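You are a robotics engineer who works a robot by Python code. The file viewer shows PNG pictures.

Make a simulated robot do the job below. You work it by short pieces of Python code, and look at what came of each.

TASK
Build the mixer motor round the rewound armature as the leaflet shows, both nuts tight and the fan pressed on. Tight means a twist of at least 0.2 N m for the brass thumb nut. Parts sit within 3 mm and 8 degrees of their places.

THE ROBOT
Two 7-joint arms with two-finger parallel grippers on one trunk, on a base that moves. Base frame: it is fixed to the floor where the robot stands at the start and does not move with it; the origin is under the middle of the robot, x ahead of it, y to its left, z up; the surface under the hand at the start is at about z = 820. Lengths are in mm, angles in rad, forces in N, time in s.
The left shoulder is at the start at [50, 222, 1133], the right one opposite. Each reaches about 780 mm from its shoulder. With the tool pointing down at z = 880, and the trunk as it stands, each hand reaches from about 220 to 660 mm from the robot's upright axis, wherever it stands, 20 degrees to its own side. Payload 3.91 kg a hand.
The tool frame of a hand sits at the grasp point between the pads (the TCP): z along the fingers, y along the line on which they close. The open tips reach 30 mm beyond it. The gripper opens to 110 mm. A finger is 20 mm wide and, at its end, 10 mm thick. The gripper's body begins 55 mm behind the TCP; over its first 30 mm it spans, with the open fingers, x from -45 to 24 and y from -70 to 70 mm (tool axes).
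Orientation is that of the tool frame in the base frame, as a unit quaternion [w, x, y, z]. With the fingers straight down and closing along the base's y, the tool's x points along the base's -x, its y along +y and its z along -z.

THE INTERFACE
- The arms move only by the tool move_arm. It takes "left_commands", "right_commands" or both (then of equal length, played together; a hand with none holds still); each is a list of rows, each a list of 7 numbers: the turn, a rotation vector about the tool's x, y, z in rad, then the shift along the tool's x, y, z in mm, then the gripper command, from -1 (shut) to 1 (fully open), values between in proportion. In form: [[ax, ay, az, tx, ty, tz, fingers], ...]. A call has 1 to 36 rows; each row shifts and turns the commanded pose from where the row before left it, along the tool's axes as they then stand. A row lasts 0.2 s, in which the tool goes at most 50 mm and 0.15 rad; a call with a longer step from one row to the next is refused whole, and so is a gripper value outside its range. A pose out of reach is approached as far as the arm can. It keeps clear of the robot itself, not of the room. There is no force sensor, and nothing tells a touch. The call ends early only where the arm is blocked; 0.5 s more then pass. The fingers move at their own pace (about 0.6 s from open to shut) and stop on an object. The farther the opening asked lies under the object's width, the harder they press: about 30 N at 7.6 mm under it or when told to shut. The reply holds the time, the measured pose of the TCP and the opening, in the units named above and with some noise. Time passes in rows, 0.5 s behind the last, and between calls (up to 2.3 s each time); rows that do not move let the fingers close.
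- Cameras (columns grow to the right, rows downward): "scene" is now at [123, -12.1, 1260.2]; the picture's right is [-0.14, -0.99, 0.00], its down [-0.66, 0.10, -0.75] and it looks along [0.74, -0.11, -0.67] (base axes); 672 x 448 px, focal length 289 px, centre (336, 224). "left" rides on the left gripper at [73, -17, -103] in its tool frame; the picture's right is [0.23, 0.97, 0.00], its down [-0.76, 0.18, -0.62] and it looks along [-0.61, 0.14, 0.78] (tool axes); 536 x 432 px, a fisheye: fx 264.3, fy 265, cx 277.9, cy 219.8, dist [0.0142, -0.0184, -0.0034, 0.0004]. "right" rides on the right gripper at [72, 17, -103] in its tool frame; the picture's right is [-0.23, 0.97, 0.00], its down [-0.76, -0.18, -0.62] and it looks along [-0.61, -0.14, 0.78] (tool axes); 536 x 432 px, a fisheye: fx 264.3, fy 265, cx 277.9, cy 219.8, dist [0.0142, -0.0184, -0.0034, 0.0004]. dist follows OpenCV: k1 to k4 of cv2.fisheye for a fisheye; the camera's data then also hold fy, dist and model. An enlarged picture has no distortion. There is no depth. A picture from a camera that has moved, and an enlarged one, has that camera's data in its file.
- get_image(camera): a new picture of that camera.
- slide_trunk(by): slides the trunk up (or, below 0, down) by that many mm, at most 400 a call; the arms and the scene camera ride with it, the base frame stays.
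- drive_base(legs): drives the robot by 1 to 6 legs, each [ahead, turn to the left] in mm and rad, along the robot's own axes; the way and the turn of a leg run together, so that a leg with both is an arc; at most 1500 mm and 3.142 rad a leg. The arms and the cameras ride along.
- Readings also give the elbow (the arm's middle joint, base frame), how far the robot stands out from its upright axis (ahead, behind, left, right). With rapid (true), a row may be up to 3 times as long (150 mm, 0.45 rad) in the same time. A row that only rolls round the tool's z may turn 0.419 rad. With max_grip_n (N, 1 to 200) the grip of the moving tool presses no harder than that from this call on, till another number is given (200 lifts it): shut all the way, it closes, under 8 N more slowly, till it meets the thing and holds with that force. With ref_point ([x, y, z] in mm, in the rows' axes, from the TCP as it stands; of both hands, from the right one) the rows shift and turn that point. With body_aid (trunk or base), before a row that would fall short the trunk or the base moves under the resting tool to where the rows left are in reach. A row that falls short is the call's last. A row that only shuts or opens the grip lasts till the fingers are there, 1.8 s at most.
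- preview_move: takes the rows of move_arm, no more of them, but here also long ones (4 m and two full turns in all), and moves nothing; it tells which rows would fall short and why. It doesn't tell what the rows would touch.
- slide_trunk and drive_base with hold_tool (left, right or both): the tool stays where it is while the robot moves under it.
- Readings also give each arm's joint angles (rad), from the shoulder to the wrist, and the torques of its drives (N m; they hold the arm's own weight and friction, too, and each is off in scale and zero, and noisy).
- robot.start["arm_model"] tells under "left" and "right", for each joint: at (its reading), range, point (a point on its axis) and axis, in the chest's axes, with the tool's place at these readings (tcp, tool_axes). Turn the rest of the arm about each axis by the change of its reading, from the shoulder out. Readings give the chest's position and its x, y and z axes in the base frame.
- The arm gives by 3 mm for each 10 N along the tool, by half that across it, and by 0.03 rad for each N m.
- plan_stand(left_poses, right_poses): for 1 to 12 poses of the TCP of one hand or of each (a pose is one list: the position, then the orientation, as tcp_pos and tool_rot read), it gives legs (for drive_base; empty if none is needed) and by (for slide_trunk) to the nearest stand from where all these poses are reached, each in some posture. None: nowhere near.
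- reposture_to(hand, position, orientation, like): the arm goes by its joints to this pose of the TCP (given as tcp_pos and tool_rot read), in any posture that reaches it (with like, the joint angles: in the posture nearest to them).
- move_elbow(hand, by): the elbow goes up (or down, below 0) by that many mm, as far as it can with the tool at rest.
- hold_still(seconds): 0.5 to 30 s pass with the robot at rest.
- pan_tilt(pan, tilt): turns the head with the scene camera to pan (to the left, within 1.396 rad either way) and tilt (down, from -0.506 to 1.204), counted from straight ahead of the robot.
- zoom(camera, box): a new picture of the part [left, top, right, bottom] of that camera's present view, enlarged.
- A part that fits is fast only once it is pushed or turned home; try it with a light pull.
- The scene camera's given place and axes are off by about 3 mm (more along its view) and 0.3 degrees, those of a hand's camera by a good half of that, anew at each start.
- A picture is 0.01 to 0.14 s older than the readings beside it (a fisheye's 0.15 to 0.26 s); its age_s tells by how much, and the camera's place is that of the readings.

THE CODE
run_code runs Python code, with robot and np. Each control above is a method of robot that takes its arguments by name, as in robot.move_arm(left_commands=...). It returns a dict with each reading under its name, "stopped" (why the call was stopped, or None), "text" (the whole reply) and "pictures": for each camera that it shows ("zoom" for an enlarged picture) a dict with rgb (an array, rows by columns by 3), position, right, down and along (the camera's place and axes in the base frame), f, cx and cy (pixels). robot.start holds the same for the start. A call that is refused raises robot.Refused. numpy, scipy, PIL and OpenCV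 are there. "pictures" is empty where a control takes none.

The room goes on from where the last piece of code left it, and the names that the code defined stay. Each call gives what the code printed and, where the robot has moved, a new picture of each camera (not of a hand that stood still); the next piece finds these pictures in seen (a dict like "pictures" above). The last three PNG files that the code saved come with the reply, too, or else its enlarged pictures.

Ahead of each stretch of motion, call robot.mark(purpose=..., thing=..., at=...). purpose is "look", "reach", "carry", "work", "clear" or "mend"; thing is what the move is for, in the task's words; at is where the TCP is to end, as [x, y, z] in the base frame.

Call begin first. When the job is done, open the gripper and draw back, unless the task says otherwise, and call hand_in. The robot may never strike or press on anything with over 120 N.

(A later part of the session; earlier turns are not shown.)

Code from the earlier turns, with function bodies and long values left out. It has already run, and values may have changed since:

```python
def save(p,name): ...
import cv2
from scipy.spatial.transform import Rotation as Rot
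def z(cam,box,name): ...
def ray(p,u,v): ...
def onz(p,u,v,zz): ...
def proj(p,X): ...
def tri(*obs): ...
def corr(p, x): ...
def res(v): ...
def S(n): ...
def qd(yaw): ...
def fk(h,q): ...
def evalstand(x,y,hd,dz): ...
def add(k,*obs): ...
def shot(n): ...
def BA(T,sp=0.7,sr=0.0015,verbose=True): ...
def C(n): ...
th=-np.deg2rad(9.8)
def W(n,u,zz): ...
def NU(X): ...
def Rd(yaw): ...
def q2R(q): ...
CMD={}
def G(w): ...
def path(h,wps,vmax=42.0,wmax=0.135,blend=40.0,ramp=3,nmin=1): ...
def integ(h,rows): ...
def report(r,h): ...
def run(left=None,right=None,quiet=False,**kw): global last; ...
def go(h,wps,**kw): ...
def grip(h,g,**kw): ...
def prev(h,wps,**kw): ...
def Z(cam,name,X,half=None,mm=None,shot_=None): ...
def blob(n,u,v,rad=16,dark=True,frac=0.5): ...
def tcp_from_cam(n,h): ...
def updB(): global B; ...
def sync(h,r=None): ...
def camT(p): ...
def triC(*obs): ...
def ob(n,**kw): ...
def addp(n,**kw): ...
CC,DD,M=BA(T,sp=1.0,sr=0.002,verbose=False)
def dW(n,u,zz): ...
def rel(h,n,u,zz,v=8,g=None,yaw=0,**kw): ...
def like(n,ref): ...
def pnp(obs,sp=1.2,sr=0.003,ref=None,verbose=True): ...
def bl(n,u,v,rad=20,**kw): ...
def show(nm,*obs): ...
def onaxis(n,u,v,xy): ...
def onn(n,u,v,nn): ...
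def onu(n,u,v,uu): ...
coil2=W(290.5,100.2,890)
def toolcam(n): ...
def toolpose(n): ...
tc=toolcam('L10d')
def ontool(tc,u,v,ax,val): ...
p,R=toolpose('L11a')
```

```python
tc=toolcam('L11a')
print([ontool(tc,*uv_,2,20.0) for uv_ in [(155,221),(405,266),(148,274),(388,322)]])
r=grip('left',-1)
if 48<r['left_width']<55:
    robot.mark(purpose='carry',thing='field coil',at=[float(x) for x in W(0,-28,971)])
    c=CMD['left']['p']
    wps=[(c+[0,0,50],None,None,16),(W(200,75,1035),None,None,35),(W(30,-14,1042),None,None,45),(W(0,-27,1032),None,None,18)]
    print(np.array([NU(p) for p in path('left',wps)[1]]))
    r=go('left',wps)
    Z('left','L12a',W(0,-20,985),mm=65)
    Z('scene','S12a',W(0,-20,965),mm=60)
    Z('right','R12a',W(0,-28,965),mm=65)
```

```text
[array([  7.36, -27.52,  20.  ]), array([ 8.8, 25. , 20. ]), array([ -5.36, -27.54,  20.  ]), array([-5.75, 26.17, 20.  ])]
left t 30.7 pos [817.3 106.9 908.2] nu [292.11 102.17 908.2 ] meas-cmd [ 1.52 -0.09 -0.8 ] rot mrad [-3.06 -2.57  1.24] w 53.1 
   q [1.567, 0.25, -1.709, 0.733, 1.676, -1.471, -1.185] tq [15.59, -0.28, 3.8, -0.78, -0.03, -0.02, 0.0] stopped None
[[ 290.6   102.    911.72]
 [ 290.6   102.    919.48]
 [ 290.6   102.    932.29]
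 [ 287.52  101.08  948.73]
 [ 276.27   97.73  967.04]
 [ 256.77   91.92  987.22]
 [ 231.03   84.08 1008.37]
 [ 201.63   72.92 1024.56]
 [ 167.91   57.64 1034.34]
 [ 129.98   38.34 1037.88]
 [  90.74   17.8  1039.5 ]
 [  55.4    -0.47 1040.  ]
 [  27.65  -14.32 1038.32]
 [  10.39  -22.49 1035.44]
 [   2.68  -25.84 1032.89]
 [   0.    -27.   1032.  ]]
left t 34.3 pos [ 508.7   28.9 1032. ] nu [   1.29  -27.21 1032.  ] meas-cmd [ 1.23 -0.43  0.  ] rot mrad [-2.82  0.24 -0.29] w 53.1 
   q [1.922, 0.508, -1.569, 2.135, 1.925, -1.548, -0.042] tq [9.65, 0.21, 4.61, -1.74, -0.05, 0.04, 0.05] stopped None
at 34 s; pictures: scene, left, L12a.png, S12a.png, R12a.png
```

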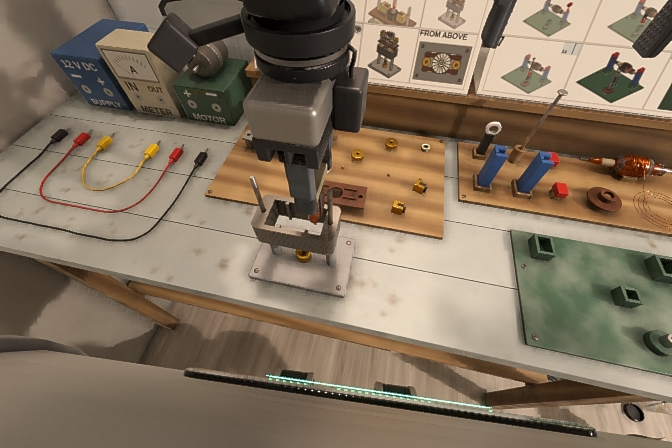

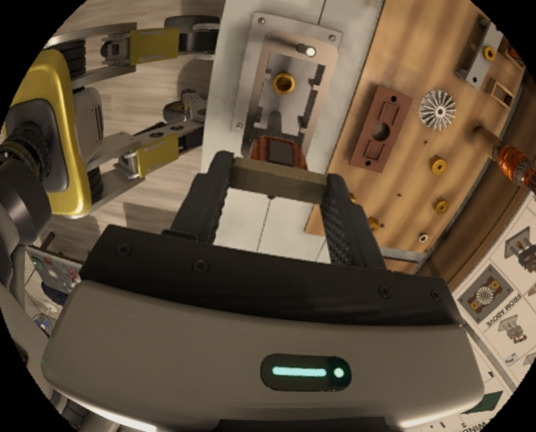

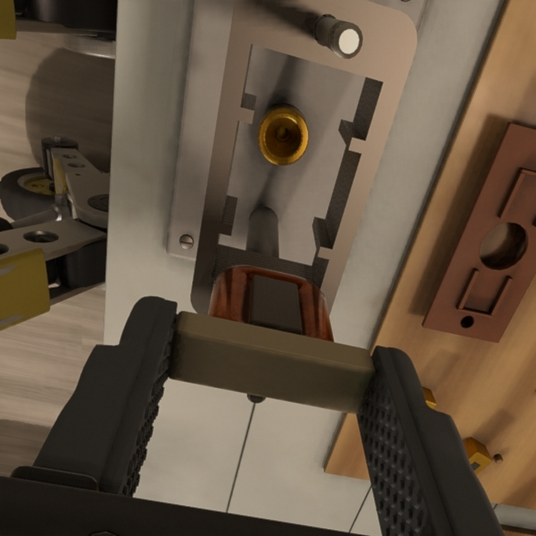

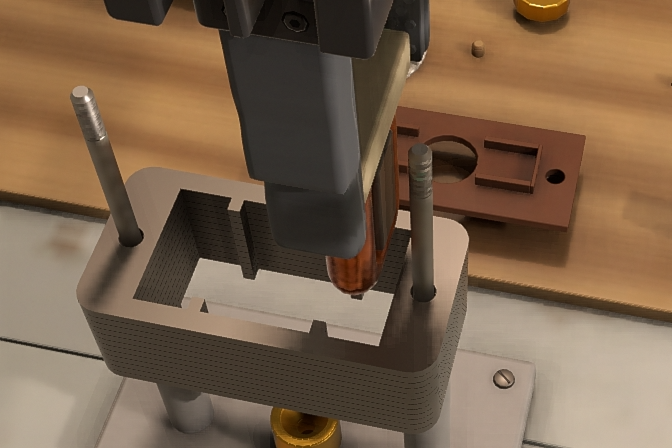

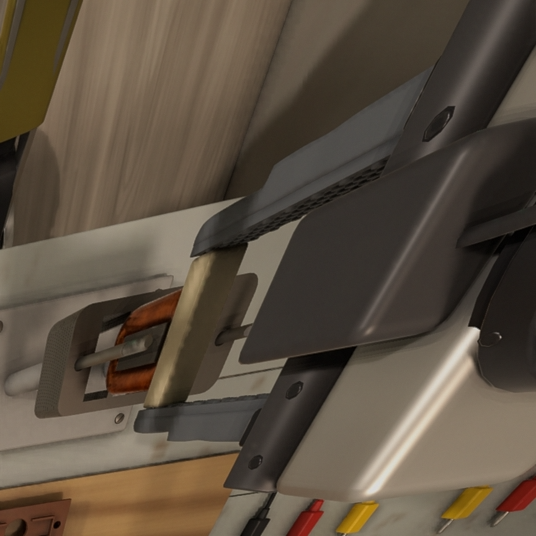

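```python
M['w_nl']=W(-19.94,35.88,939.2);M['w_fl']=W(20.89,35.52,939.2);M['w_nr']=W(-19.69,-36.12,939.2)
pnp(ob('L12a',studL=(349.5,41),bush=(284,134),scr_nr=(187,241.5),plate_hR=(467,321.5),w_nl=(252,44),w_fl=(383,82)))
pnp(ob('S12a',studL=(81,93),studR=(420,150),scr_fr=(503.5,379),plate_hR=(555,176.5),w_nl=(133,299),w_fl=(181,189),w_nr=(379,346)))
p,R=toolpose('L12a'); print('tcp',NU(p),(R*Rd(th-np.pi/2).inv()).as_rotvec()*1000)
tc=toolcam('L12a')
print('cap',[ontool(tc,*uv_,2,19.5) for uv_ in [(175,341),(374,375),(169,377),(361,412)]])
print('shoe',[ontool(tc,*uv_,0,6.5) for uv_ in [(252,277),(300,286),(247,322),(301,333)]])
print('front face',[onn('S12a',*uv_,-16+NU(p)[0]) for uv_ in [(326,262),(376,262),(373,195),(352,294)]])
Z('scene','S12b',W(-10,-28,975),mm=25)
Z('left','L12b',W(0,-28,975),mm=35)
```

```text
L12 [-1.38  1.88 -0.16 -2.42  1.11  1.02] res [1.6 2.  0.8 0.9 0.7 1. ]
S12 [-0.42  0.62 -0.71 -0.08 -0.25  0.54] res [1.6 0.3 0.6 0.1 0.6 1.6 0.4]
tcp [   0.74  -29.42 1032.96] [-6.07  1.82 -0.04]
cap [array([  5.42, -26.12,  19.5 ]), array([ 7.3 , 26.43, 19.5 ]), array([ -5.55, -26.39,  19.5 ]), array([-4.87, 26.99, 19.5 ])]
shoe [array([ 6.5 , -7.67, 69.31]), array([ 6.5 ,  8.69, 70.8 ]), array([ 6.5 , -8.27, 36.27]), array([ 6.5 ,  7.43, 36.54])]
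front face [array([-15.26, -21.92, 968.88]), array([-15.26, -35.6 , 973.1 ]), array([ -15.26,  -36.12, 1000.9 ]), array([-15.26, -28.15, 955.92])]
at 34 s; pictures: S12b.png, L12b.png
```

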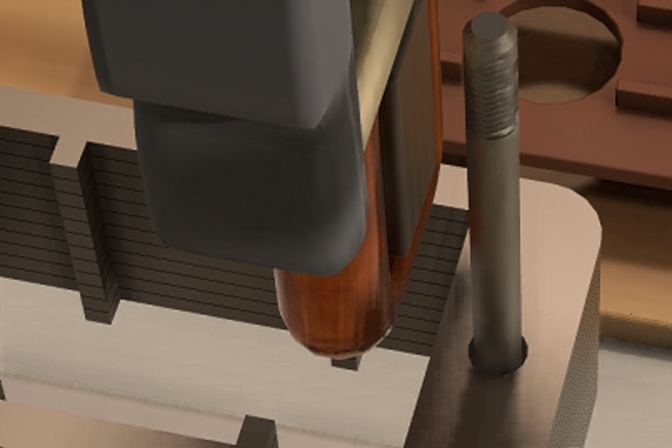

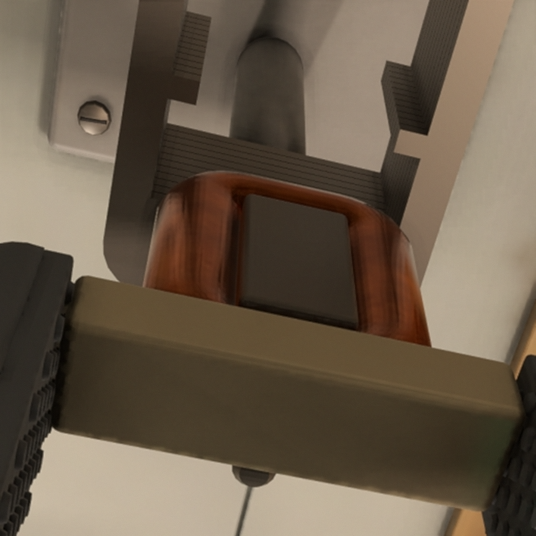

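```python
def inhand(cam,box):
    return robot.zoom(camera=cam,box=box)['pictures']['zoom']['rgb']
def shift(a,b):
    def e(x):
        g=cv2.GaussianBlur(cv2.cvtColor(x,cv2.COLOR_RGB2GRAY).astype(np.float32),(0,0),1.5); g=np.log(g+10)
        return np.hypot(cv2.Sobel(g,cv2.CV_32F,1,0),cv2.Sobel(g,cv2.CV_32F,0,1))
    A,Bm=e(a),e(b); h,w=A.shape; m=40
    s=cv2.matchTemplate(Bm,A[h//4:3*h//4,m:w-m],cv2.TM_CCOEFF_NORMED); _,mx,_,loc=cv2.minMaxLoc(s)
    return loc[0]-m,loc[1]-h//4,round(mx,2)
box=[235,135,325,205]; a0=inhand('left',box)
c=CMD['left']['p']
r=go('left',[(c+dW(-0.1,0.5,-8),None,None,8),(c+dW(-0.1,0.5,-26),None,None,6)],ramp=1.5)
a1=inhand('left',box); print(shift(a0,a1))
Z('scene','S13a',W(0,-20,945),mm=45)
```

```text
left t 35.8 pos [ 507.8   28.9 1006.4] nu [   0.4   -27.37 1006.4 ] meas-cmd [ 0.35 -0.94  0.4 ] rot mrad [-2.58  3.06 -0.29] w 53.1 
   q [1.871, 0.508, -1.613, 2.164, 1.85, -1.508, -0.023] tq [10.12, 0.61, 4.89, -1.23, -0.08, 0.07, 0.09] stopped None
(0, 0, 0.83)
at 36 s; pictures: scene, left, S13a.png
```

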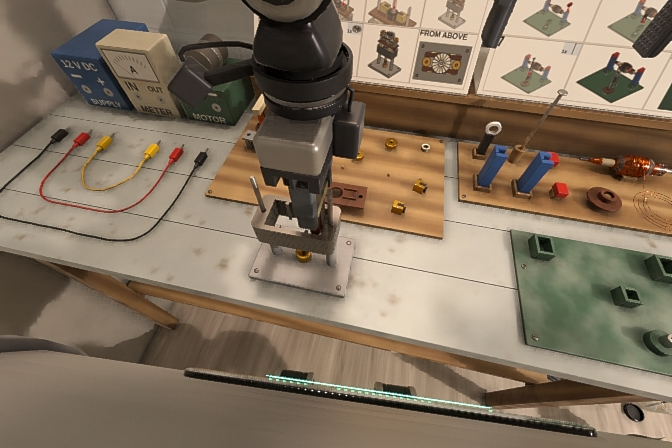

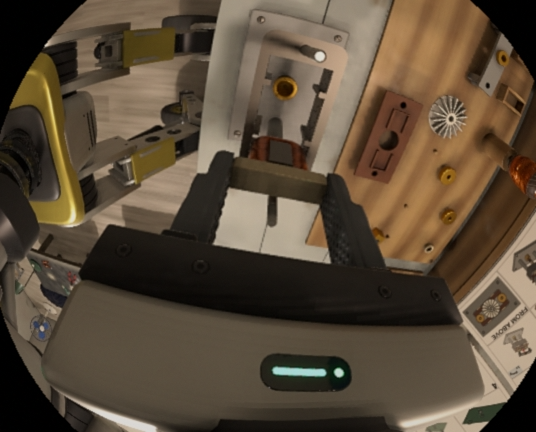

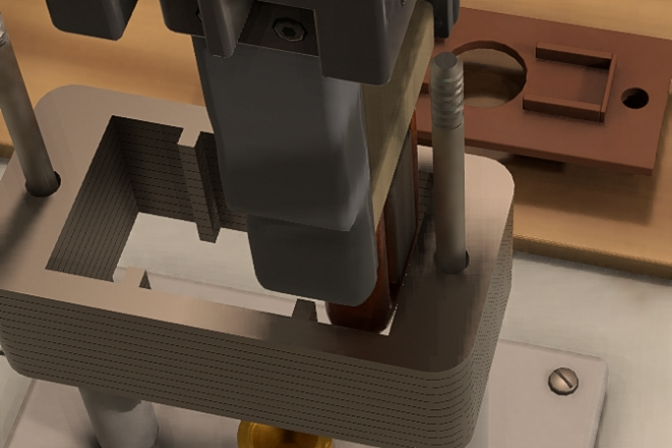

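```python
c=CMD['left']['p']
r=go('left',[(c+dW(0,0.2,-30),None,None,10),(c+dW(0,0.2,-36.8),None,None,4)],ramp=1.5)
a1=inhand('left',box); print(shift(a0,a1))
Z('scene','S14a',W(0,-20,945),mm=45)
Z('left','L14a',W(0,-20,945),mm=50)
```

```text
left t 37.4 pos [508.1  30.3 970.7] nu [  0.46 -25.94 970.7 ] meas-cmd [0.61 0.26 1.5 ] rot mrad [-5.88 -2.33 -0.29] w 53.1 
   q [1.817, 0.504, -1.684, 2.19, 1.747, -1.445, -0.002] tq [8.51, 0.01, 3.04, 0.01, 0.32, -0.15, 0.19] stopped None
(0, 0, 0.69)
at 37 s; pictures: scene, left, S14a.png, L14a.png
```

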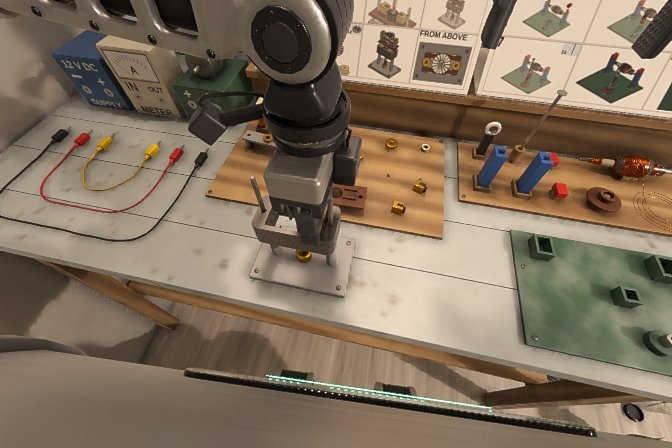

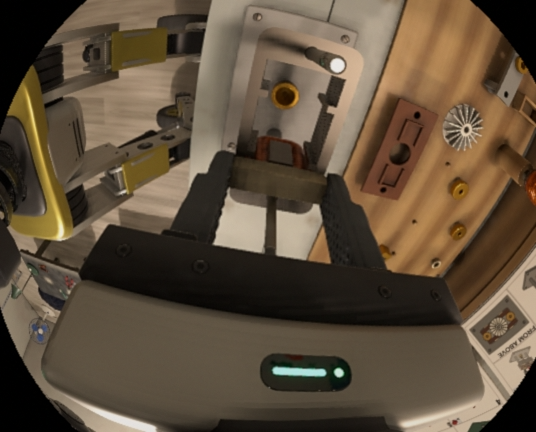

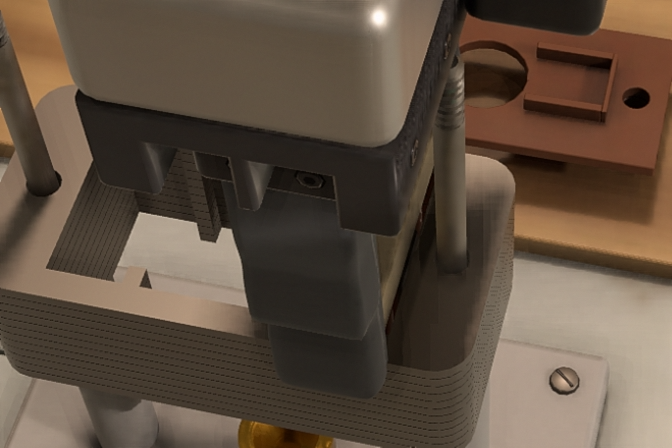

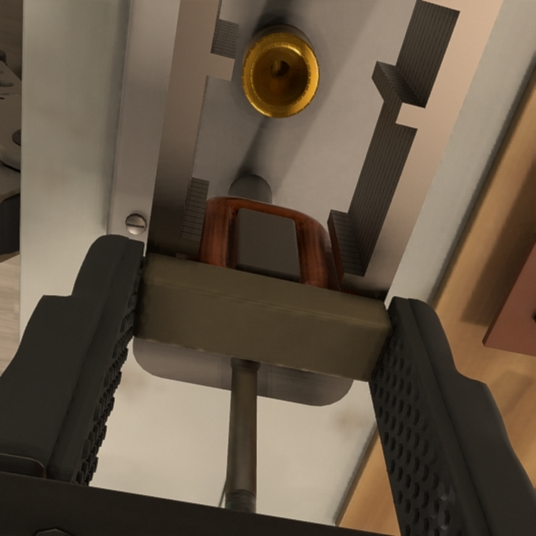

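```python
robot.mark(purpose='clear',thing='field coil',at=[float(x) for x in W(0,-26,1035)])
r=grip('left',G(64),quiet=True)
coil1=W(290.1,171,889.3)
robot.mark(purpose='reach',thing='second field coil',at=[float(x) for x in coil1+[0,0,20]])
wps=[(W(0,-26,1048),None,None,28),(W(275,168,1010),None,None,45),(W(289,172.5,942),None,None,22)]
print(np.array([NU(p) for p in path('left',wps)[1]])[:8])
r=go('left',wps)
Z('left','L15a',coil1,mm=60)
Z('scene','S15b',W(0,0,930),mm=70)
```

```text
[[  -0.09  -26.28  973.82]
 [  -0.08  -26.23  987.03]
 [   0.06  -26.07 1008.71]
 [   7.25  -20.94 1029.35]
 [  25.62   -7.94 1039.93]
 [  55.18   12.93 1040.37]
 [  90.65   37.95 1035.47]
 [ 126.12   62.97 1030.57]]
left t 41.9 pos [826.6 176.2 941.8] nu [289.48 172.05 941.8 ] meas-cmd [ 0.39 -0.53 -0.2 ] rot mrad [-9.75  2.26 -1.82] w 64.3 
   q [1.618, 0.37, -1.689, 0.721, 1.682, -1.534, -1.321] tq [15.03, 0.19, 3.62, -0.58, -0.19, 0.03, 0.05] stopped None
at 42 s; pictures: scene, left, L15a.png, S15b.png
```

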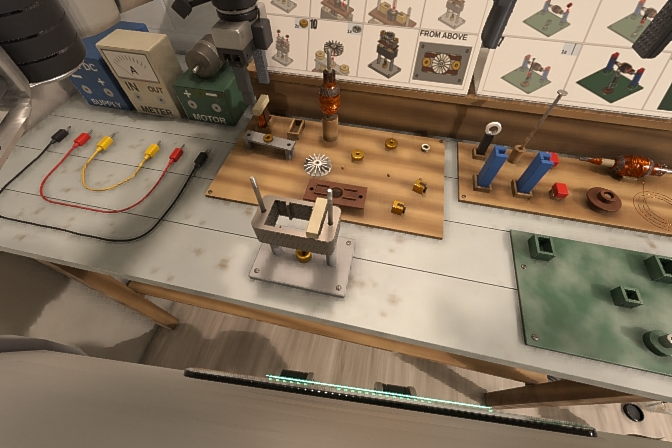

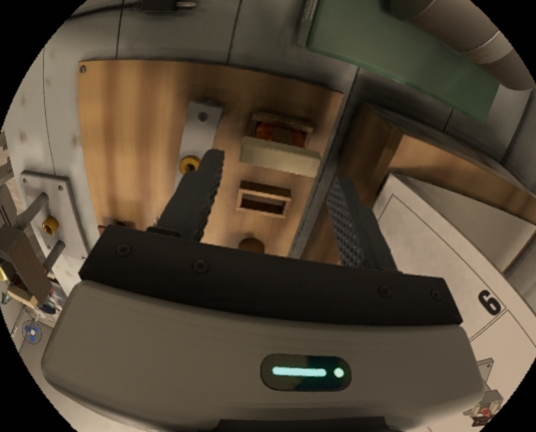

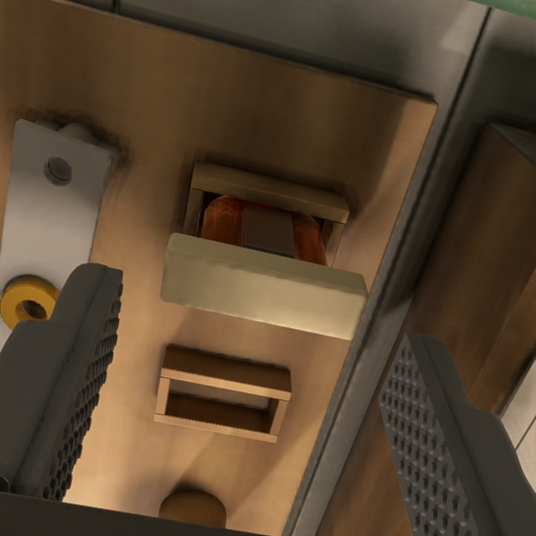

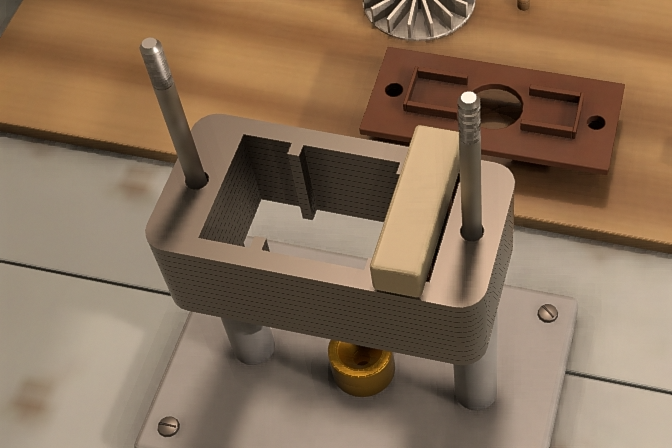

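```python
tc=toolcam('L15a')
X=np.array([ontool(tc,*uv_,2,52.5) for uv_ in [(167,249),(368,292),(161,299),(353,339)]]); print(X,X.mean(0))
CMD['left']['R']=Rot.from_rotvec([-0.0035,0.0007,0])*CMD['left']['R']
m=X.mean(0); R0=Rd(th-np.pi/2)
if np.hypot(m[0],m[1])<5:
    c=CMD['left']['p']+dW(m[1],m[0],0)
    r=go('left',[(np.r_[c[:2],930],R0,None,10),(np.r_[c[:2],909],None,None,10)],ramp=2)
    Z('left','L16a',coil1,mm=50)
```

```text
[[  8.4  -25.44  52.5 ]
 [  8.71  27.41  52.5 ]
 [ -5.47 -25.07  52.5 ]
 [ -5.46  27.97  52.5 ]] [ 1.54  1.22 52.5 ]
left t 43.4 pos [826.6 177.8 907.4] nu [289.21 173.62 907.4 ] meas-cmd [-1.07 -0.24 -1.6 ] rot mrad [ 3.06  2.58 -0.29] w 64.3 
   q [1.555, 0.361, -1.689, 0.703, 1.655, -1.482, -1.328] tq [15.34, 0.46, 2.93, -0.52, -0.1, 0.07, 0.08] stopped None
at 43 s; pictures: scene, left, L16a.png
```

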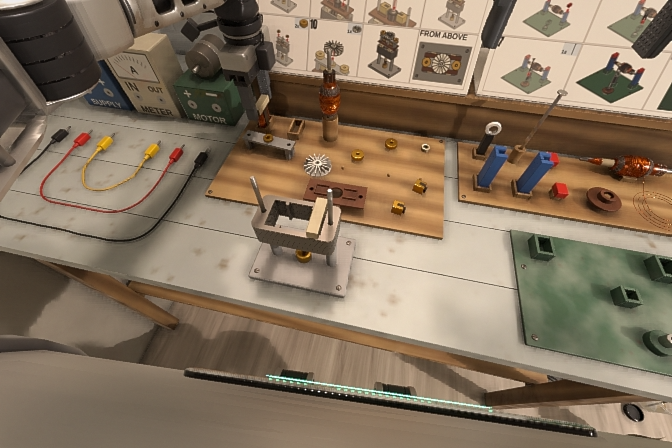

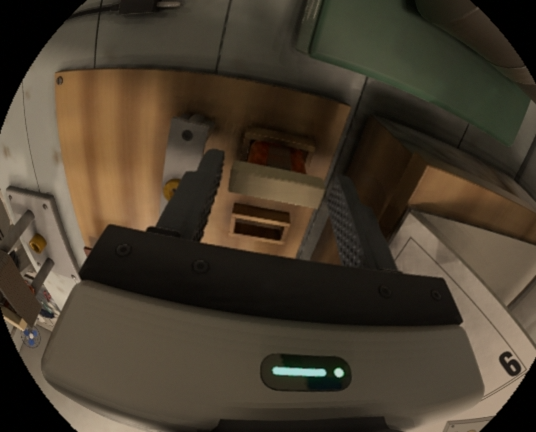

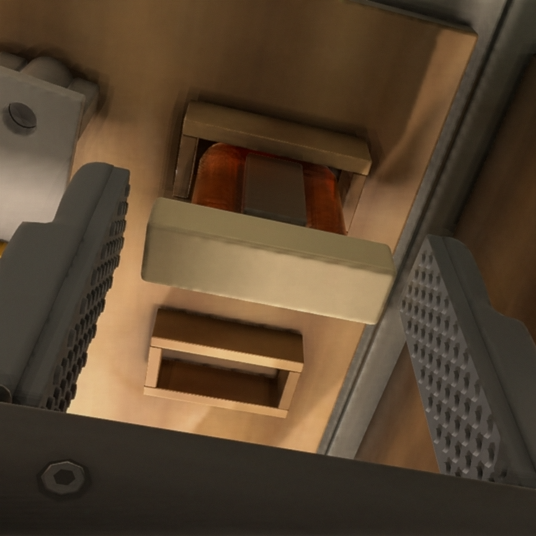

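```python
tc=toolcam('L16a')
X=np.array([ontool(tc,*uv_,2,19) for uv_ in [(148,226),(393,273),(141,278),(377,324)]]); print(X,X.mean(0))
r=grip('left',-1)
if 48<r['left_width']<55:
    robot.mark(purpose='carry',thing='second field coil',at=[float(x) for x in W(0,28,971)])
    c=CMD['left']['p']
    wps=[(c+[0,0,50],None,None,16),(W(200,120,1040),None,None,35),(W(30,30,1046),None,None,45),(W(0,28.5,1032),None,None,18)]
    print(np.array([NU(p) for p in path('left',wps)[1]])[-7:])
    r=go('left',wps)
    Z('left','L17a',W(0,20,985),mm=65)
    Z('scene','S17a',W(0,10,965),mm=60)
    Z('scene','S17b',W(-10,28,975),mm=30)
```

```text
[[  4.99 -27.08  19.  ]
 [  5.59  25.14  19.  ]
 [ -7.78 -27.1   19.  ]
 [ -8.02  26.14  19.  ]] [-1.3  -0.72 19.  ]
left t 44.4 pos [826.7 178.  907.4] nu [289.27 173.84 907.4 ] meas-cmd [-0.97 -0.04 -1.6 ] rot mrad [ 3.06  2.58 -0.29] w 53.2 
   q [1.555, 0.361, -1.689, 0.703, 1.655, -1.482, -1.328] tq [14.99, 0.07, 3.46, -0.41, -0.04, -0.02, 0.07] stopped None
[[ 122.16   78.79 1042.75]
 [  84.77   59.03 1044.03]
 [  51.83   43.11 1043.6 ]
 [  25.8    33.05 1040.62]
 [   9.83   29.01 1036.57]
 [   2.55   28.63 1033.19]
 [   0.     28.5  1032.  ]]
left t 48.3 pos [ 518.5   83.  1030.9] nu [   1.74   27.76 1030.9 ] meas-cmd [ 1.59 -1.02 -1.1 ] rot mrad [ 3.06  2.58 -0.29] w 53.2 
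   q [1.915, 0.709, -1.573, 2.213, 1.913, -1.593, -0.159] tq [9.02, -0.38, 4.82, -1.8, -0.09, 0.0, 0.01] stopped None
at 48 s; pictures: scene, left, L17a.png, S17a.png, S17b.png
```

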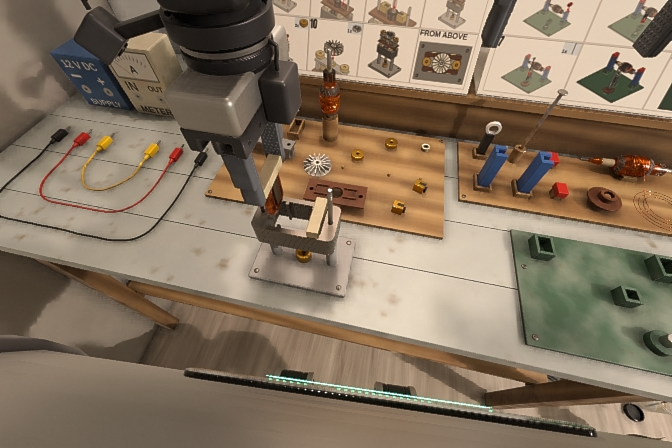

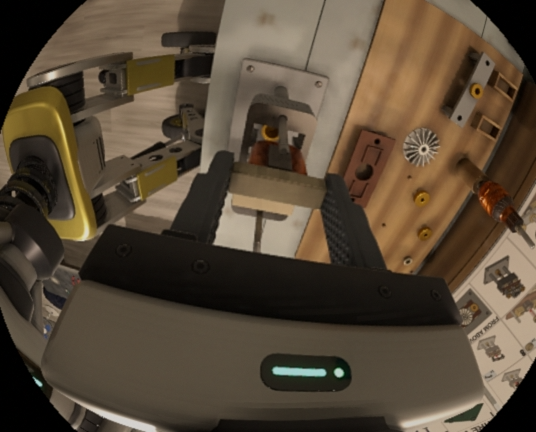

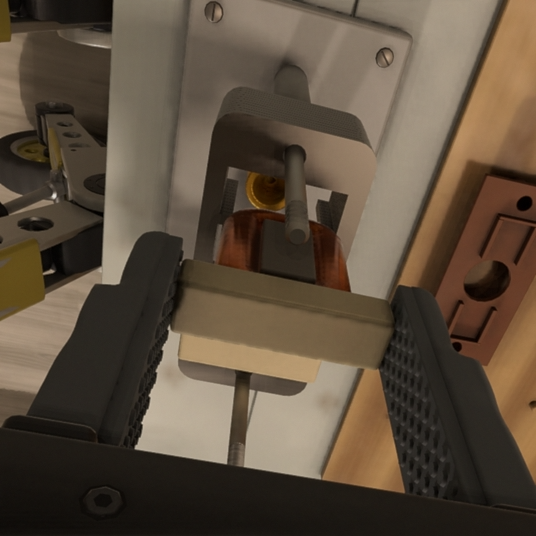

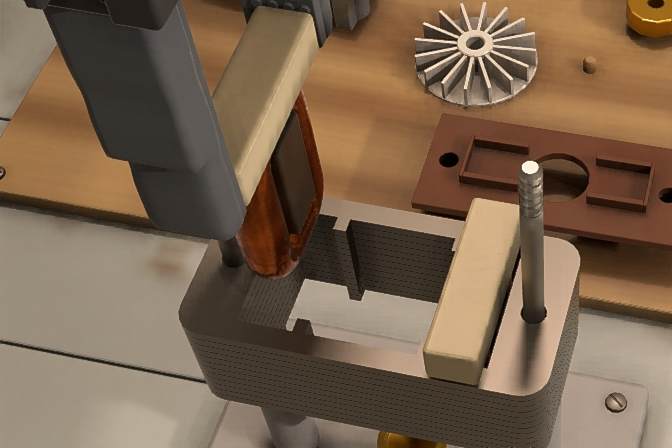

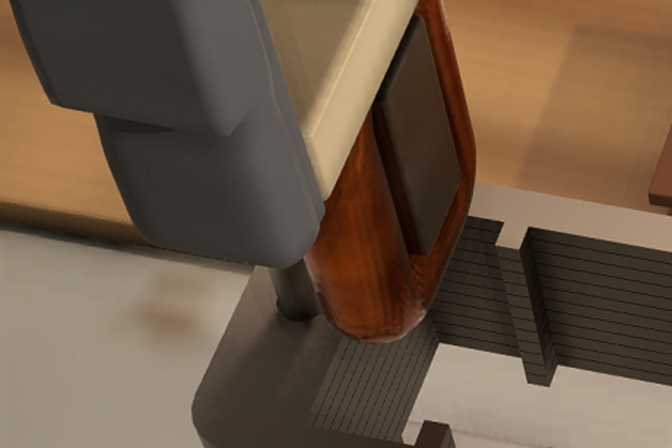

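```python
pnp(ob('L17a',scr_nl=(213.5,12),scr_fl=(385,57.5),plate_hL=(524.5,203),plate_hR=(457,346),w_nl=(228,166)))
pnp(ob('S17a',studR=(530,168),scr_fr=(616,402.5),plate_hL=(448.5,159.5),fan=(475,43),w_nl=(238,321)))
p,R=toolpose('L17a'); print('tcp',NU(p),(R*R0.inv()).as_rotvec()*1000)
show('far -u',('L17a',379,368),('S17a',311,13)); show('far +u',('L17a',392,326),('S17a',258,7))
n0=NU(p)[0]
print([onn('S17b',*uv_,n0+d) for uv_,d in [((418,257),-8),((458,178),8),((378,103),-8),((415,17),8)]])
print([onn('S12b',*uv_,0.74+d) for uv_,d in [((402,257),-8),((433,180),8),((388,75),-8)]])
print(onn('S17b',310,141,n0-26.5))
```

```text
L17 [-0.14 -3.33  1.49 -0.7   1.   -0.08] res [0.4 0.3 0.5 1.1 0.4]
S17 [ 0.1   0.12  1.1  -0.07 -0.04  0.3 ] res [0.2 0.5 0.5 0.1 0.2]
tcp [   1.07   26.33 1031.53] [ 1.95  2.25 -3.98]
far -u nuz [  28.04   18.52 1013.  ] [0.06, 0.06]
far +u nuz [  26.75   31.8  1013.6 ] [0.05, 0.05]
[array([ -6.93,  19.06, 966.73]), array([  9.07,  19.13, 964.41]), array([ -6.93,  18.74, 998.21]), array([  9.07,  19.67, 996.74])]
[array([ -7.26, -34.85, 967.18]), array([  8.74, -34.4 , 961.31]), array([  -7.26,  -34.67, 1000.07])]
[ -25.43   17.76 1012.54]
at 48 s; pictures: none, as the robot has not moved
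```

```python
a0=inhand('left',box)
c=CMD['left']['p']
r=go('left',[(c+dW(-0.4,2.3,-7),None,None,5),(c+dW(-0.4,2.3,-26),None,None,6)],ramp=1.5)
s_=shift(a0,inhand('left',box)); print(s_)
Z('scene','S18a',W(0,20,945),mm=45)
if abs(s_[0])<=2 and abs(s_[1])<=2:
    c=CMD['left']['p']
    r=go('left',[(c+dW(0,0,-30),None,None,10),(c+dW(0,0,-36.3),None,None,4)],ramp=1.5)
    print(shift(a0,inhand('left',box)))
    Z('scene','S19a',W(0,20,945),mm=45)
    Z('left','L19a',W(0,20,945),mm=50)
```

```text
left t 50.0 pos [ 518.    86.1 1004.1] nu [   0.72   30.73 1004.1 ] meas-cmd [ 1.09 -0.26 -1.9 ] rot mrad [ 3.06  2.58 -0.29] w 53.2 
   q [1.878, 0.719, -1.63, 2.246, 1.843, -1.543, -0.15] tq [9.38, -0.86, 4.82, -1.62, -0.07, 0.01, 0.03] stopped None
(-1, 0, 0.55)
left t 51.5 pos [517.6  85.5 968.3] nu [  0.42  30.07 968.3 ] meas-cmd [ 0.69 -0.86 -1.4 ] rot mrad [ 1.05 -4.35 -0.29] w 53.2 
   q [1.805, 0.719, -1.686, 2.274, 1.728, -1.491, -0.127] tq [8.14, -0.1, 3.99, -0.65, -0.14, 0.16, 0.06] stopped None
(-5, -1, 0.32)
at 52 s; pictures: scene, left, S18a.png, S19a.png, L19a.png
```

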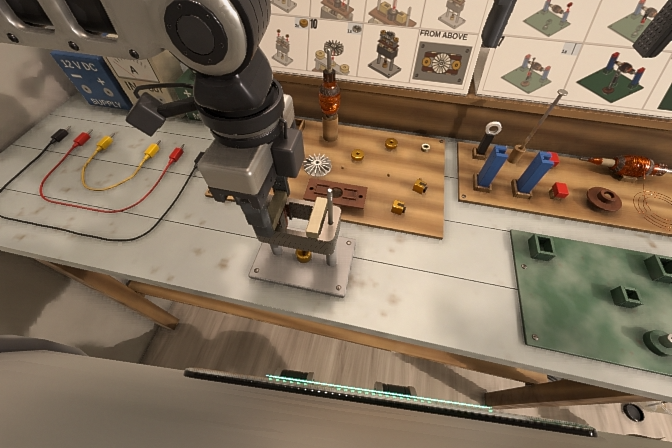

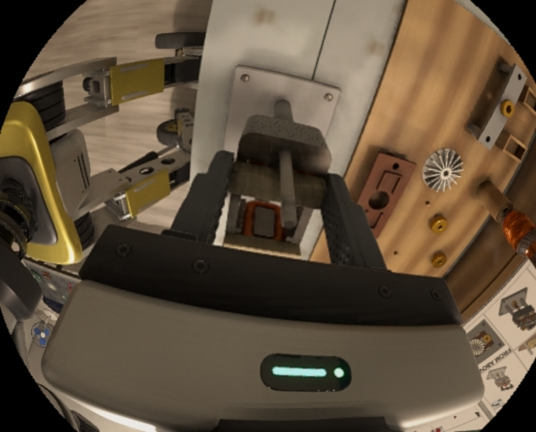

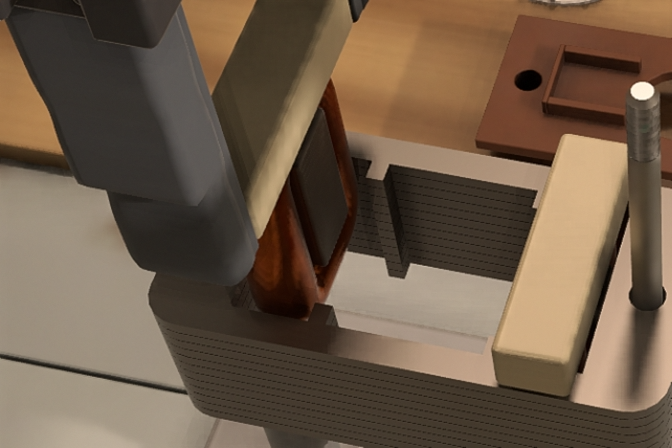

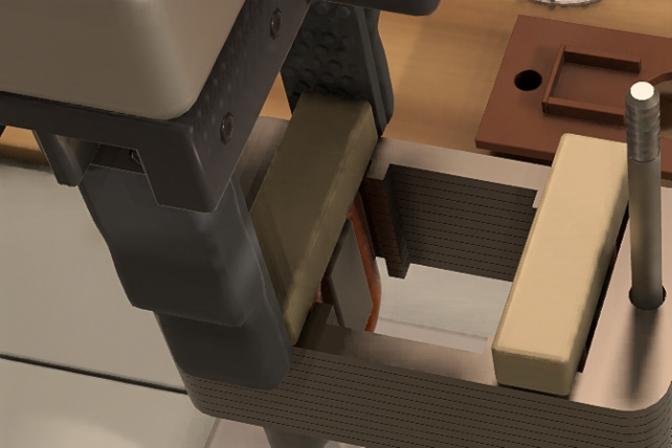

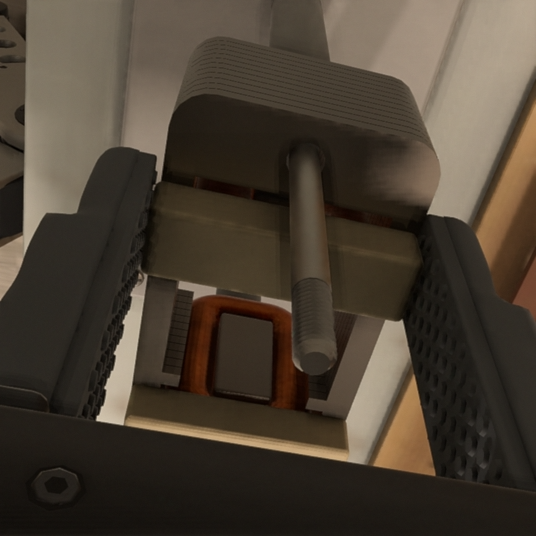

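```python
Z('left','L19b',W(291,25,935),mm=95)
z('scene',[295,38,370,100],'S19b')['shot']='S19'
z('scene',[290,90,375,150],'S19c')['shot']='S19'
Z('left','L19c',W(170,30,840),mm=110)
```

```text
at 52 s; pictures: S19b.png, S19c.png, L19c.png
```

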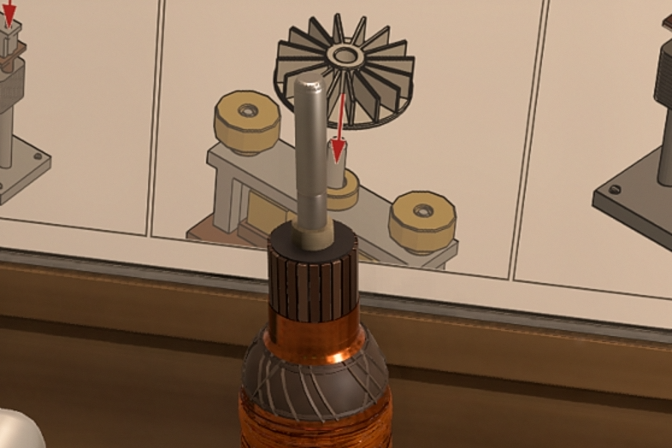

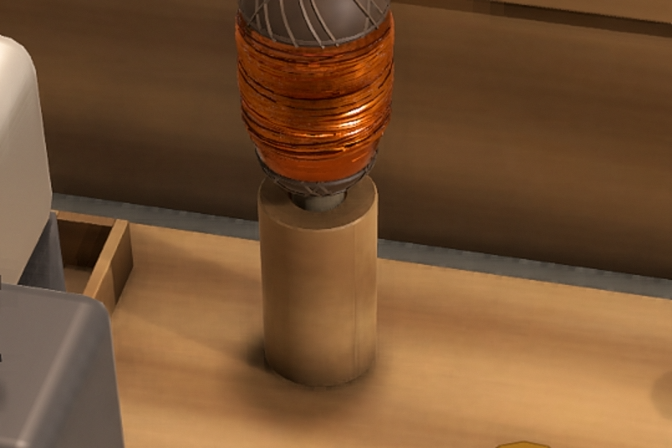

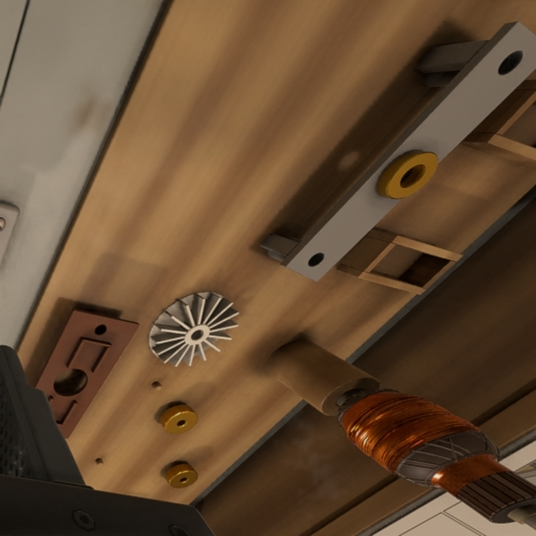

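```python
pnp(ob('S19a',studR=(641.5,91),plate_hL=(528,80)))
for nm,n,uv_ in [('top','S19b',(310,82)),('step','S19b',(312,190)),('collar top','S19b',(314,226)),('com top','S19b',(312,241)),('holder top','S19c',(319,198)),('holder foot','S19c',(320,357))]: print(nm,onn(n,*uv_,291.0))
print('com front top/bottom',onn('S19b',312,262,280.5),onn('S19b',313,322,280.5),'neck',onn('S19b',314,363,280))
print('widths',[np.linalg.norm(onn(n,*a,291)-onn(n,*b,291)) for n,a,b in [('S19b',(267,245),(357,245)),('S19b',(295,130),(326,130)),('S19b',(301,238),(333,238)),('S19c',(238,50),(395,50))]])
print(onz(C('L2far'),77,390,968.7),NU(onz(C('L2far'),77,390,968.7)))
R0=Rd(th-np.pi/2)
pts=prev('left',[(W(0,30,1048),None,None,28),(W(270,25,1062),None,None,45),(W(291,25,1040),None,None,22),(W(291,25,981),None,None,22),(W(291,25,1045),None,None,30),(W(0,0,1105),None,None,45)],ramp=1)
```

```text
S19 [ 0.14 -0.17  0.06  0.19  0.2  -0.  ] res [0.1 0.1]
top [ 291.     25.49 1005.06]
step [291.    25.45 980.96]
collar top [291.    25.1  972.51]
com top [291.    25.66 968.83]
holder top [291.    25.11 878.06]
holder foot [291.    25.6  825.01]
com front top/bottom [280.5   23.17 969.62] [280.5   23.18 954.8 ] neck [280.    22.99 944.57]
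widths [np.float64(22.539530491106863), np.float64(7.412251817374344), np.float64(7.9820973805212025), np.float64(41.070761023432276)]
[803.26  31.15 968.7 ] [291.17  25.14 968.7 ]
23 rows every row is in reach
at 52 s; pictures: scene
```

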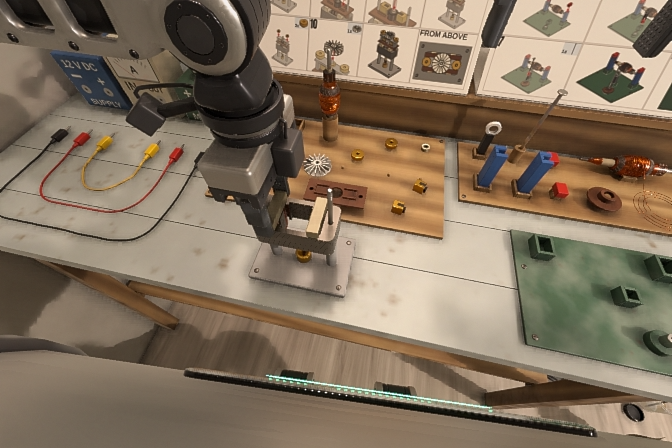

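```python
def raydist(n,u,v,xy):
    o,d=ray(C(n),u,v); e=d[:2]/np.linalg.norm(d[:2]); w=np.array(xy[:2])-o[:2]; return e[0]*w[1]-e[1]*w[0]
ax=W(291,25.4,0)
print([(round(raydist(n,*a,ax),2),round(raydist(n,*b,ax),2)) for n,a,b in [('S19b',(267,245),(357,245)),('S19b',(295,130),(326,130)),('S19b',(301,238),(333,238)),('S19c',(238,50),(395,50))]])
robot.mark(purpose='clear',thing='second field coil',at=[float(x) for x in W(0,30,1040)])
r=grip('left',G(64),quiet=True)
robot.mark(purpose='reach',thing='rewound armature',at=[float(x) for x in W(291,25.4,979)])
wps=[(W(0,30,1052),None,None,28),(W(288,27,1058),None,G(46),45),(W(290.5,27,1015),None,None,14)]
print(np.array([NU(p) for p in path('left',wps,ramp=2.5)[1]])[-8:])
r=go('left',wps,ramp=2.5)
Z('left','L20a',W(291,25.4,975),mm=55)
Z('scene','S20a',W(291,25.4,975),mm=60)
Z('scene','S20b',W(0,0,930),mm=70)
```

```text
[(np.float64(-11.13), np.float64(10.6)), (np.float64(-3.73), np.float64(3.42)), (np.float64(-2.89), np.float64(4.81)), (np.float64(-19.46), np.float64(20.02))]
[[ 169.46   28.23 1055.53]
 [ 214.2    27.77 1056.46]
 [ 255.46   27.34 1056.22]
 [ 280.78   27.08 1050.6 ]
 [ 289.09   27.   1039.23]
 [ 289.85   27.   1026.13]
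 [ 290.33   27.   1017.87]
 [ 290.5    27.   1015.  ]]
left t 55.5 pos [ 803.4   32.4 1012.2] nu [ 291.09   26.4  1012.2 ] meas-cmd [ 0.48 -0.7  -2.8 ] rot mrad [ 1.53  1.29 -3.11] w 46.5 
   q [1.726, 0.047, -1.639, 0.586, 1.707, -1.667, -1.126] tq [15.24, 0.9, 2.64, -0.81, -0.07, 0.02, 0.11] stopped None
at 56 s; pictures: scene, left, L20a.png, S20a.png, S20b.png
```

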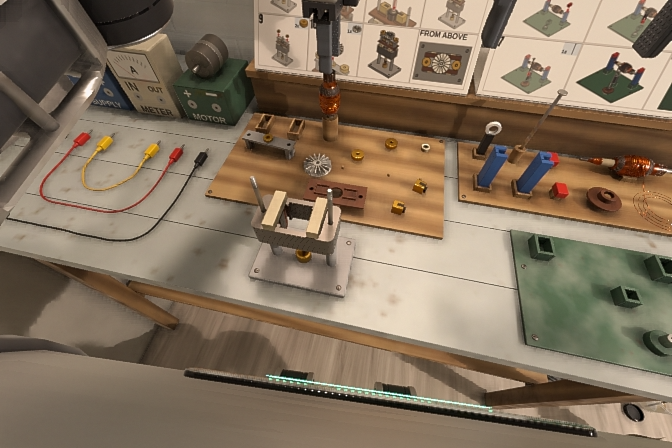

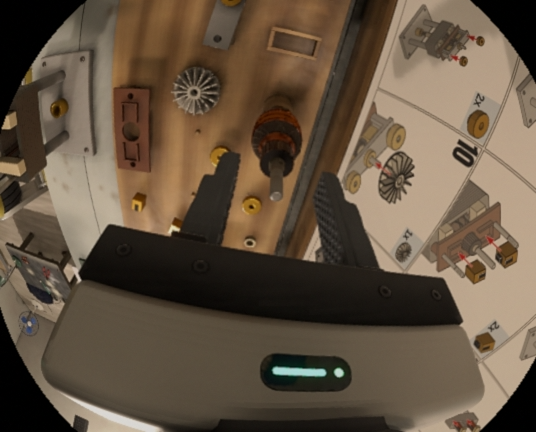

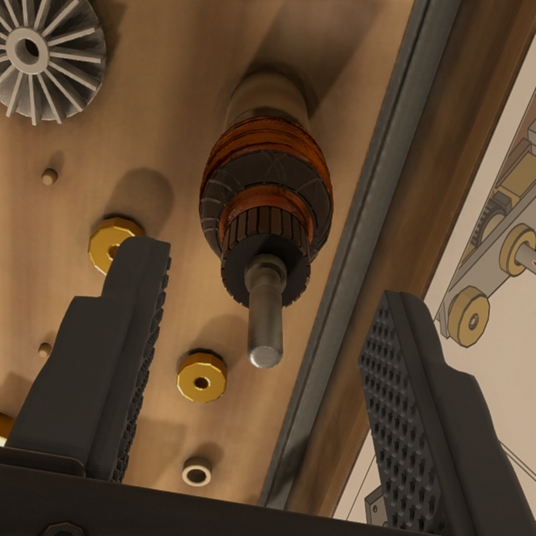

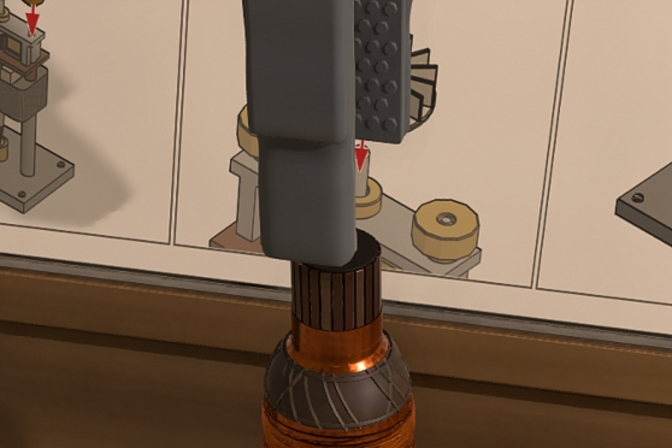

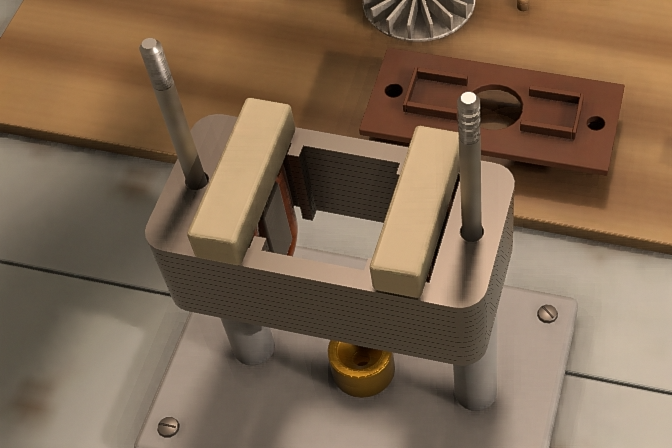

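```python
pnp(ob('L20a',fan=(27,50),nut2=(202,382),ring=(197,472.5)))
p,R=toolpose('L20a'); print('tcp',NU(p),(R*R0.inv()).as_rotvec()*1000)
print(NU(onz(C('L20a'),264,356,1005.06)),NU(onz(C('L20a'),266,271,968.8)))
tc=toolcam('L20a')
for zt in (7,8,9,10): print(ontool(tc,264,356,2,zt),ontool(tc,266,271,2,zt+36.3))
```

```text
L20 [-3.48 -1.42  0.87  0.1   0.69 -0.26] res [0.2 2.4 2.5]
tcp [ 291.55   24.49 1014.26] [-4.4   2.64 -1.6 ]
[ 290.18   25.37 1005.06] [290.28  25.93 968.8 ]
[ 2.34 -1.67  7.  ] [ 2.7  -1.42 43.3 ]
[ 1.69 -1.52  8.  ] [ 2.21 -1.31 44.3 ]
[ 1.04 -1.38  9.  ] [ 1.72 -1.2  45.3 ]
[ 0.39 -1.24 10.  ] [ 1.23 -1.09 46.3 ]
at 56 s; pictures: none, as the robot has not moved
```

```python
c=CMD['left']['p']
r=go('left',[(c+dW(-1.1,0.7,-35),None,G(36),10)],ramp=2)
Z('left','L21a',W(291,25.4,975),mm=45)
tc=toolcam('L21a')
r=grip('left',-1)
Z('left','L22a',W(291,25.4,975),mm=45)
```

```text
left t 57.3 pos [802.9  32.7 976.6] nu [290.55  26.61 976.6 ] meas-cmd [ 0.95 -1.27 -3.4 ] rot mrad [ 1.53  1.29 -3.11] w 36.6 
   q [1.682, 0.079, -1.695, 0.656, 1.73, -1.592, -1.096] tq [15.91, 0.85, 3.44, -0.59, -0.03, -0.03, 0.1] stopped None
left t 57.9 pos [802.2  33.2 976.9] nu [289.77  26.98 976.9 ] meas-cmd [ 0.25 -0.77 -3.1 ] rot mrad [-1.29  1.53 -0.29] w 21.3 
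   q [1.682, 0.08, -1.693, 0.656, 1.73, -1.592, -1.096] tq [14.94, 0.15, 3.02, -1.23, -0.13, -0.08, 0.03] stopped None
at 58 s; pictures: scene, left, L21a.png, L22a.png
```

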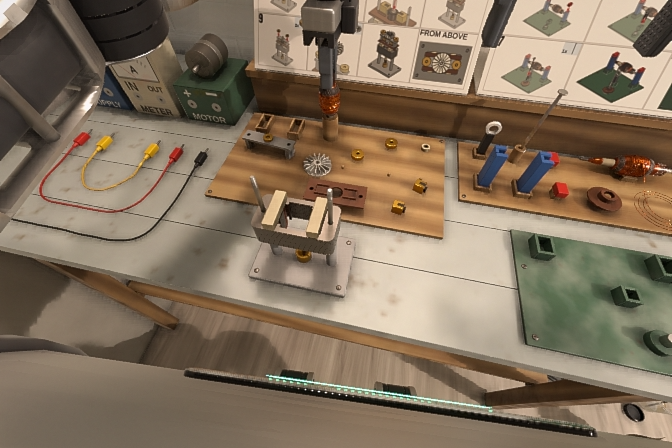

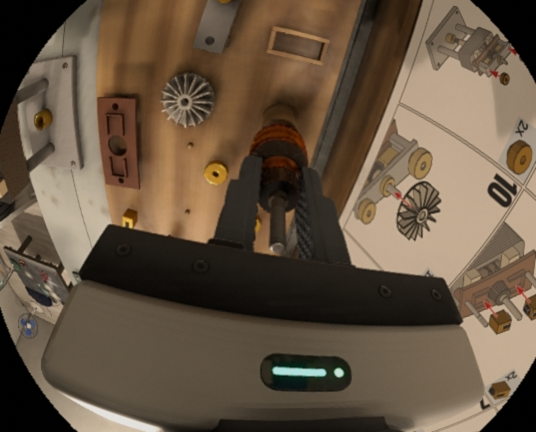

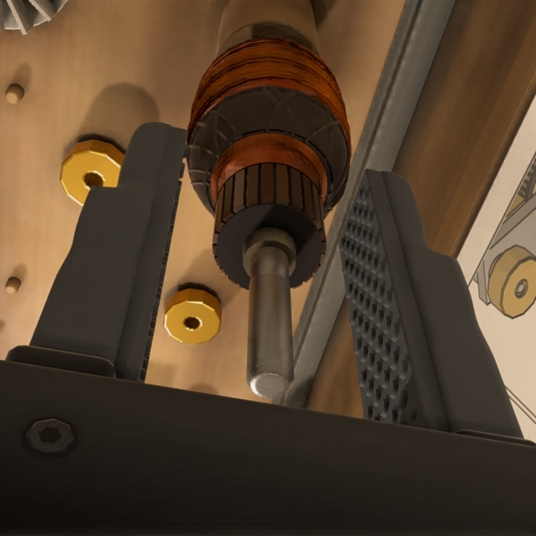

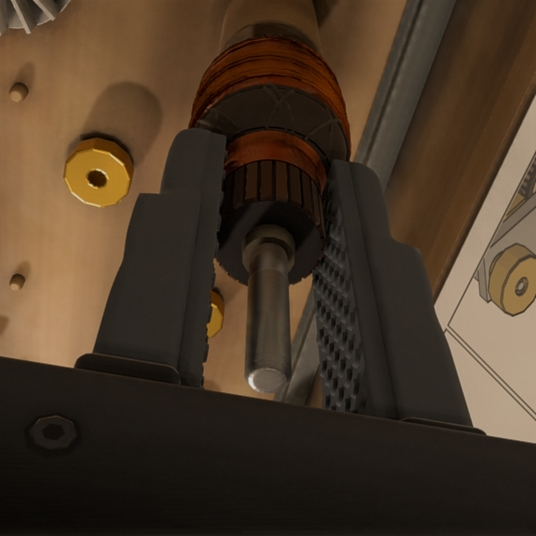

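```python
robot.mark(purpose='carry',thing='rewound armature',at=[float(x) for x in W(0,0,982)])
c=CMD['left']['p']
wps=[(c+[0,0,74],None,None,13),(W(170,15,1122),None,None,35),(W(0,1,1122),None,None,35)]
pts=prev('left',wps,ramp=2.5); print(np.array([NU(p) for p in pts]))
r=go('left',wps,ramp=2.5)
Z('scene','S23a',W(0,0,1010),mm=80)
Z('left','L23a',W(0,0,1020),mm=75)
Z('right','R23a',W(0,0,1000),mm=80)
```

```text
18 rows every row is in reach
[[ 289.4    27.7   982.42]
 [ 289.4    27.7   989.36]
 [ 289.4    27.7  1000.6 ]
 [ 289.4    27.7  1012.89]
 [ 289.4    27.7  1025.17]
 [ 289.4    27.7  1037.45]
 [ 284.03   27.13 1050.49]
 [ 268.11   25.44 1065.01]
 [ 242.1    22.67 1080.94]
 [ 213.48   19.62 1097.24]
 [ 184.3    16.62 1111.43]
 [ 153.55   13.74 1119.7 ]
 [ 121.2    10.98 1122.  ]
 [  88.24    8.27 1122.  ]
 [  55.28    5.55 1122.  ]
 [  25.12    3.07 1122.  ]
 [   6.48    1.53 1122.  ]
 [   0.      1.   1122.  ]]
left t 62.0 pos [ 513.2   53.5 1121. ] nu [   1.54   -2.21 1121.  ] meas-cmd [ 0.97 -3.42 -1.  ] rot mrad [ 1.53  1.29 -0.29] w 21.3 
   q [2.072, 0.571, -1.442, 2.018, 2.131, -1.731, -0.145] tq [10.18, -0.4, 4.97, -3.29, -0.05, 0.05, 0.07] stopped None
at 62 s; pictures: scene, left, S23a.png, L23a.png, R23a.png
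```

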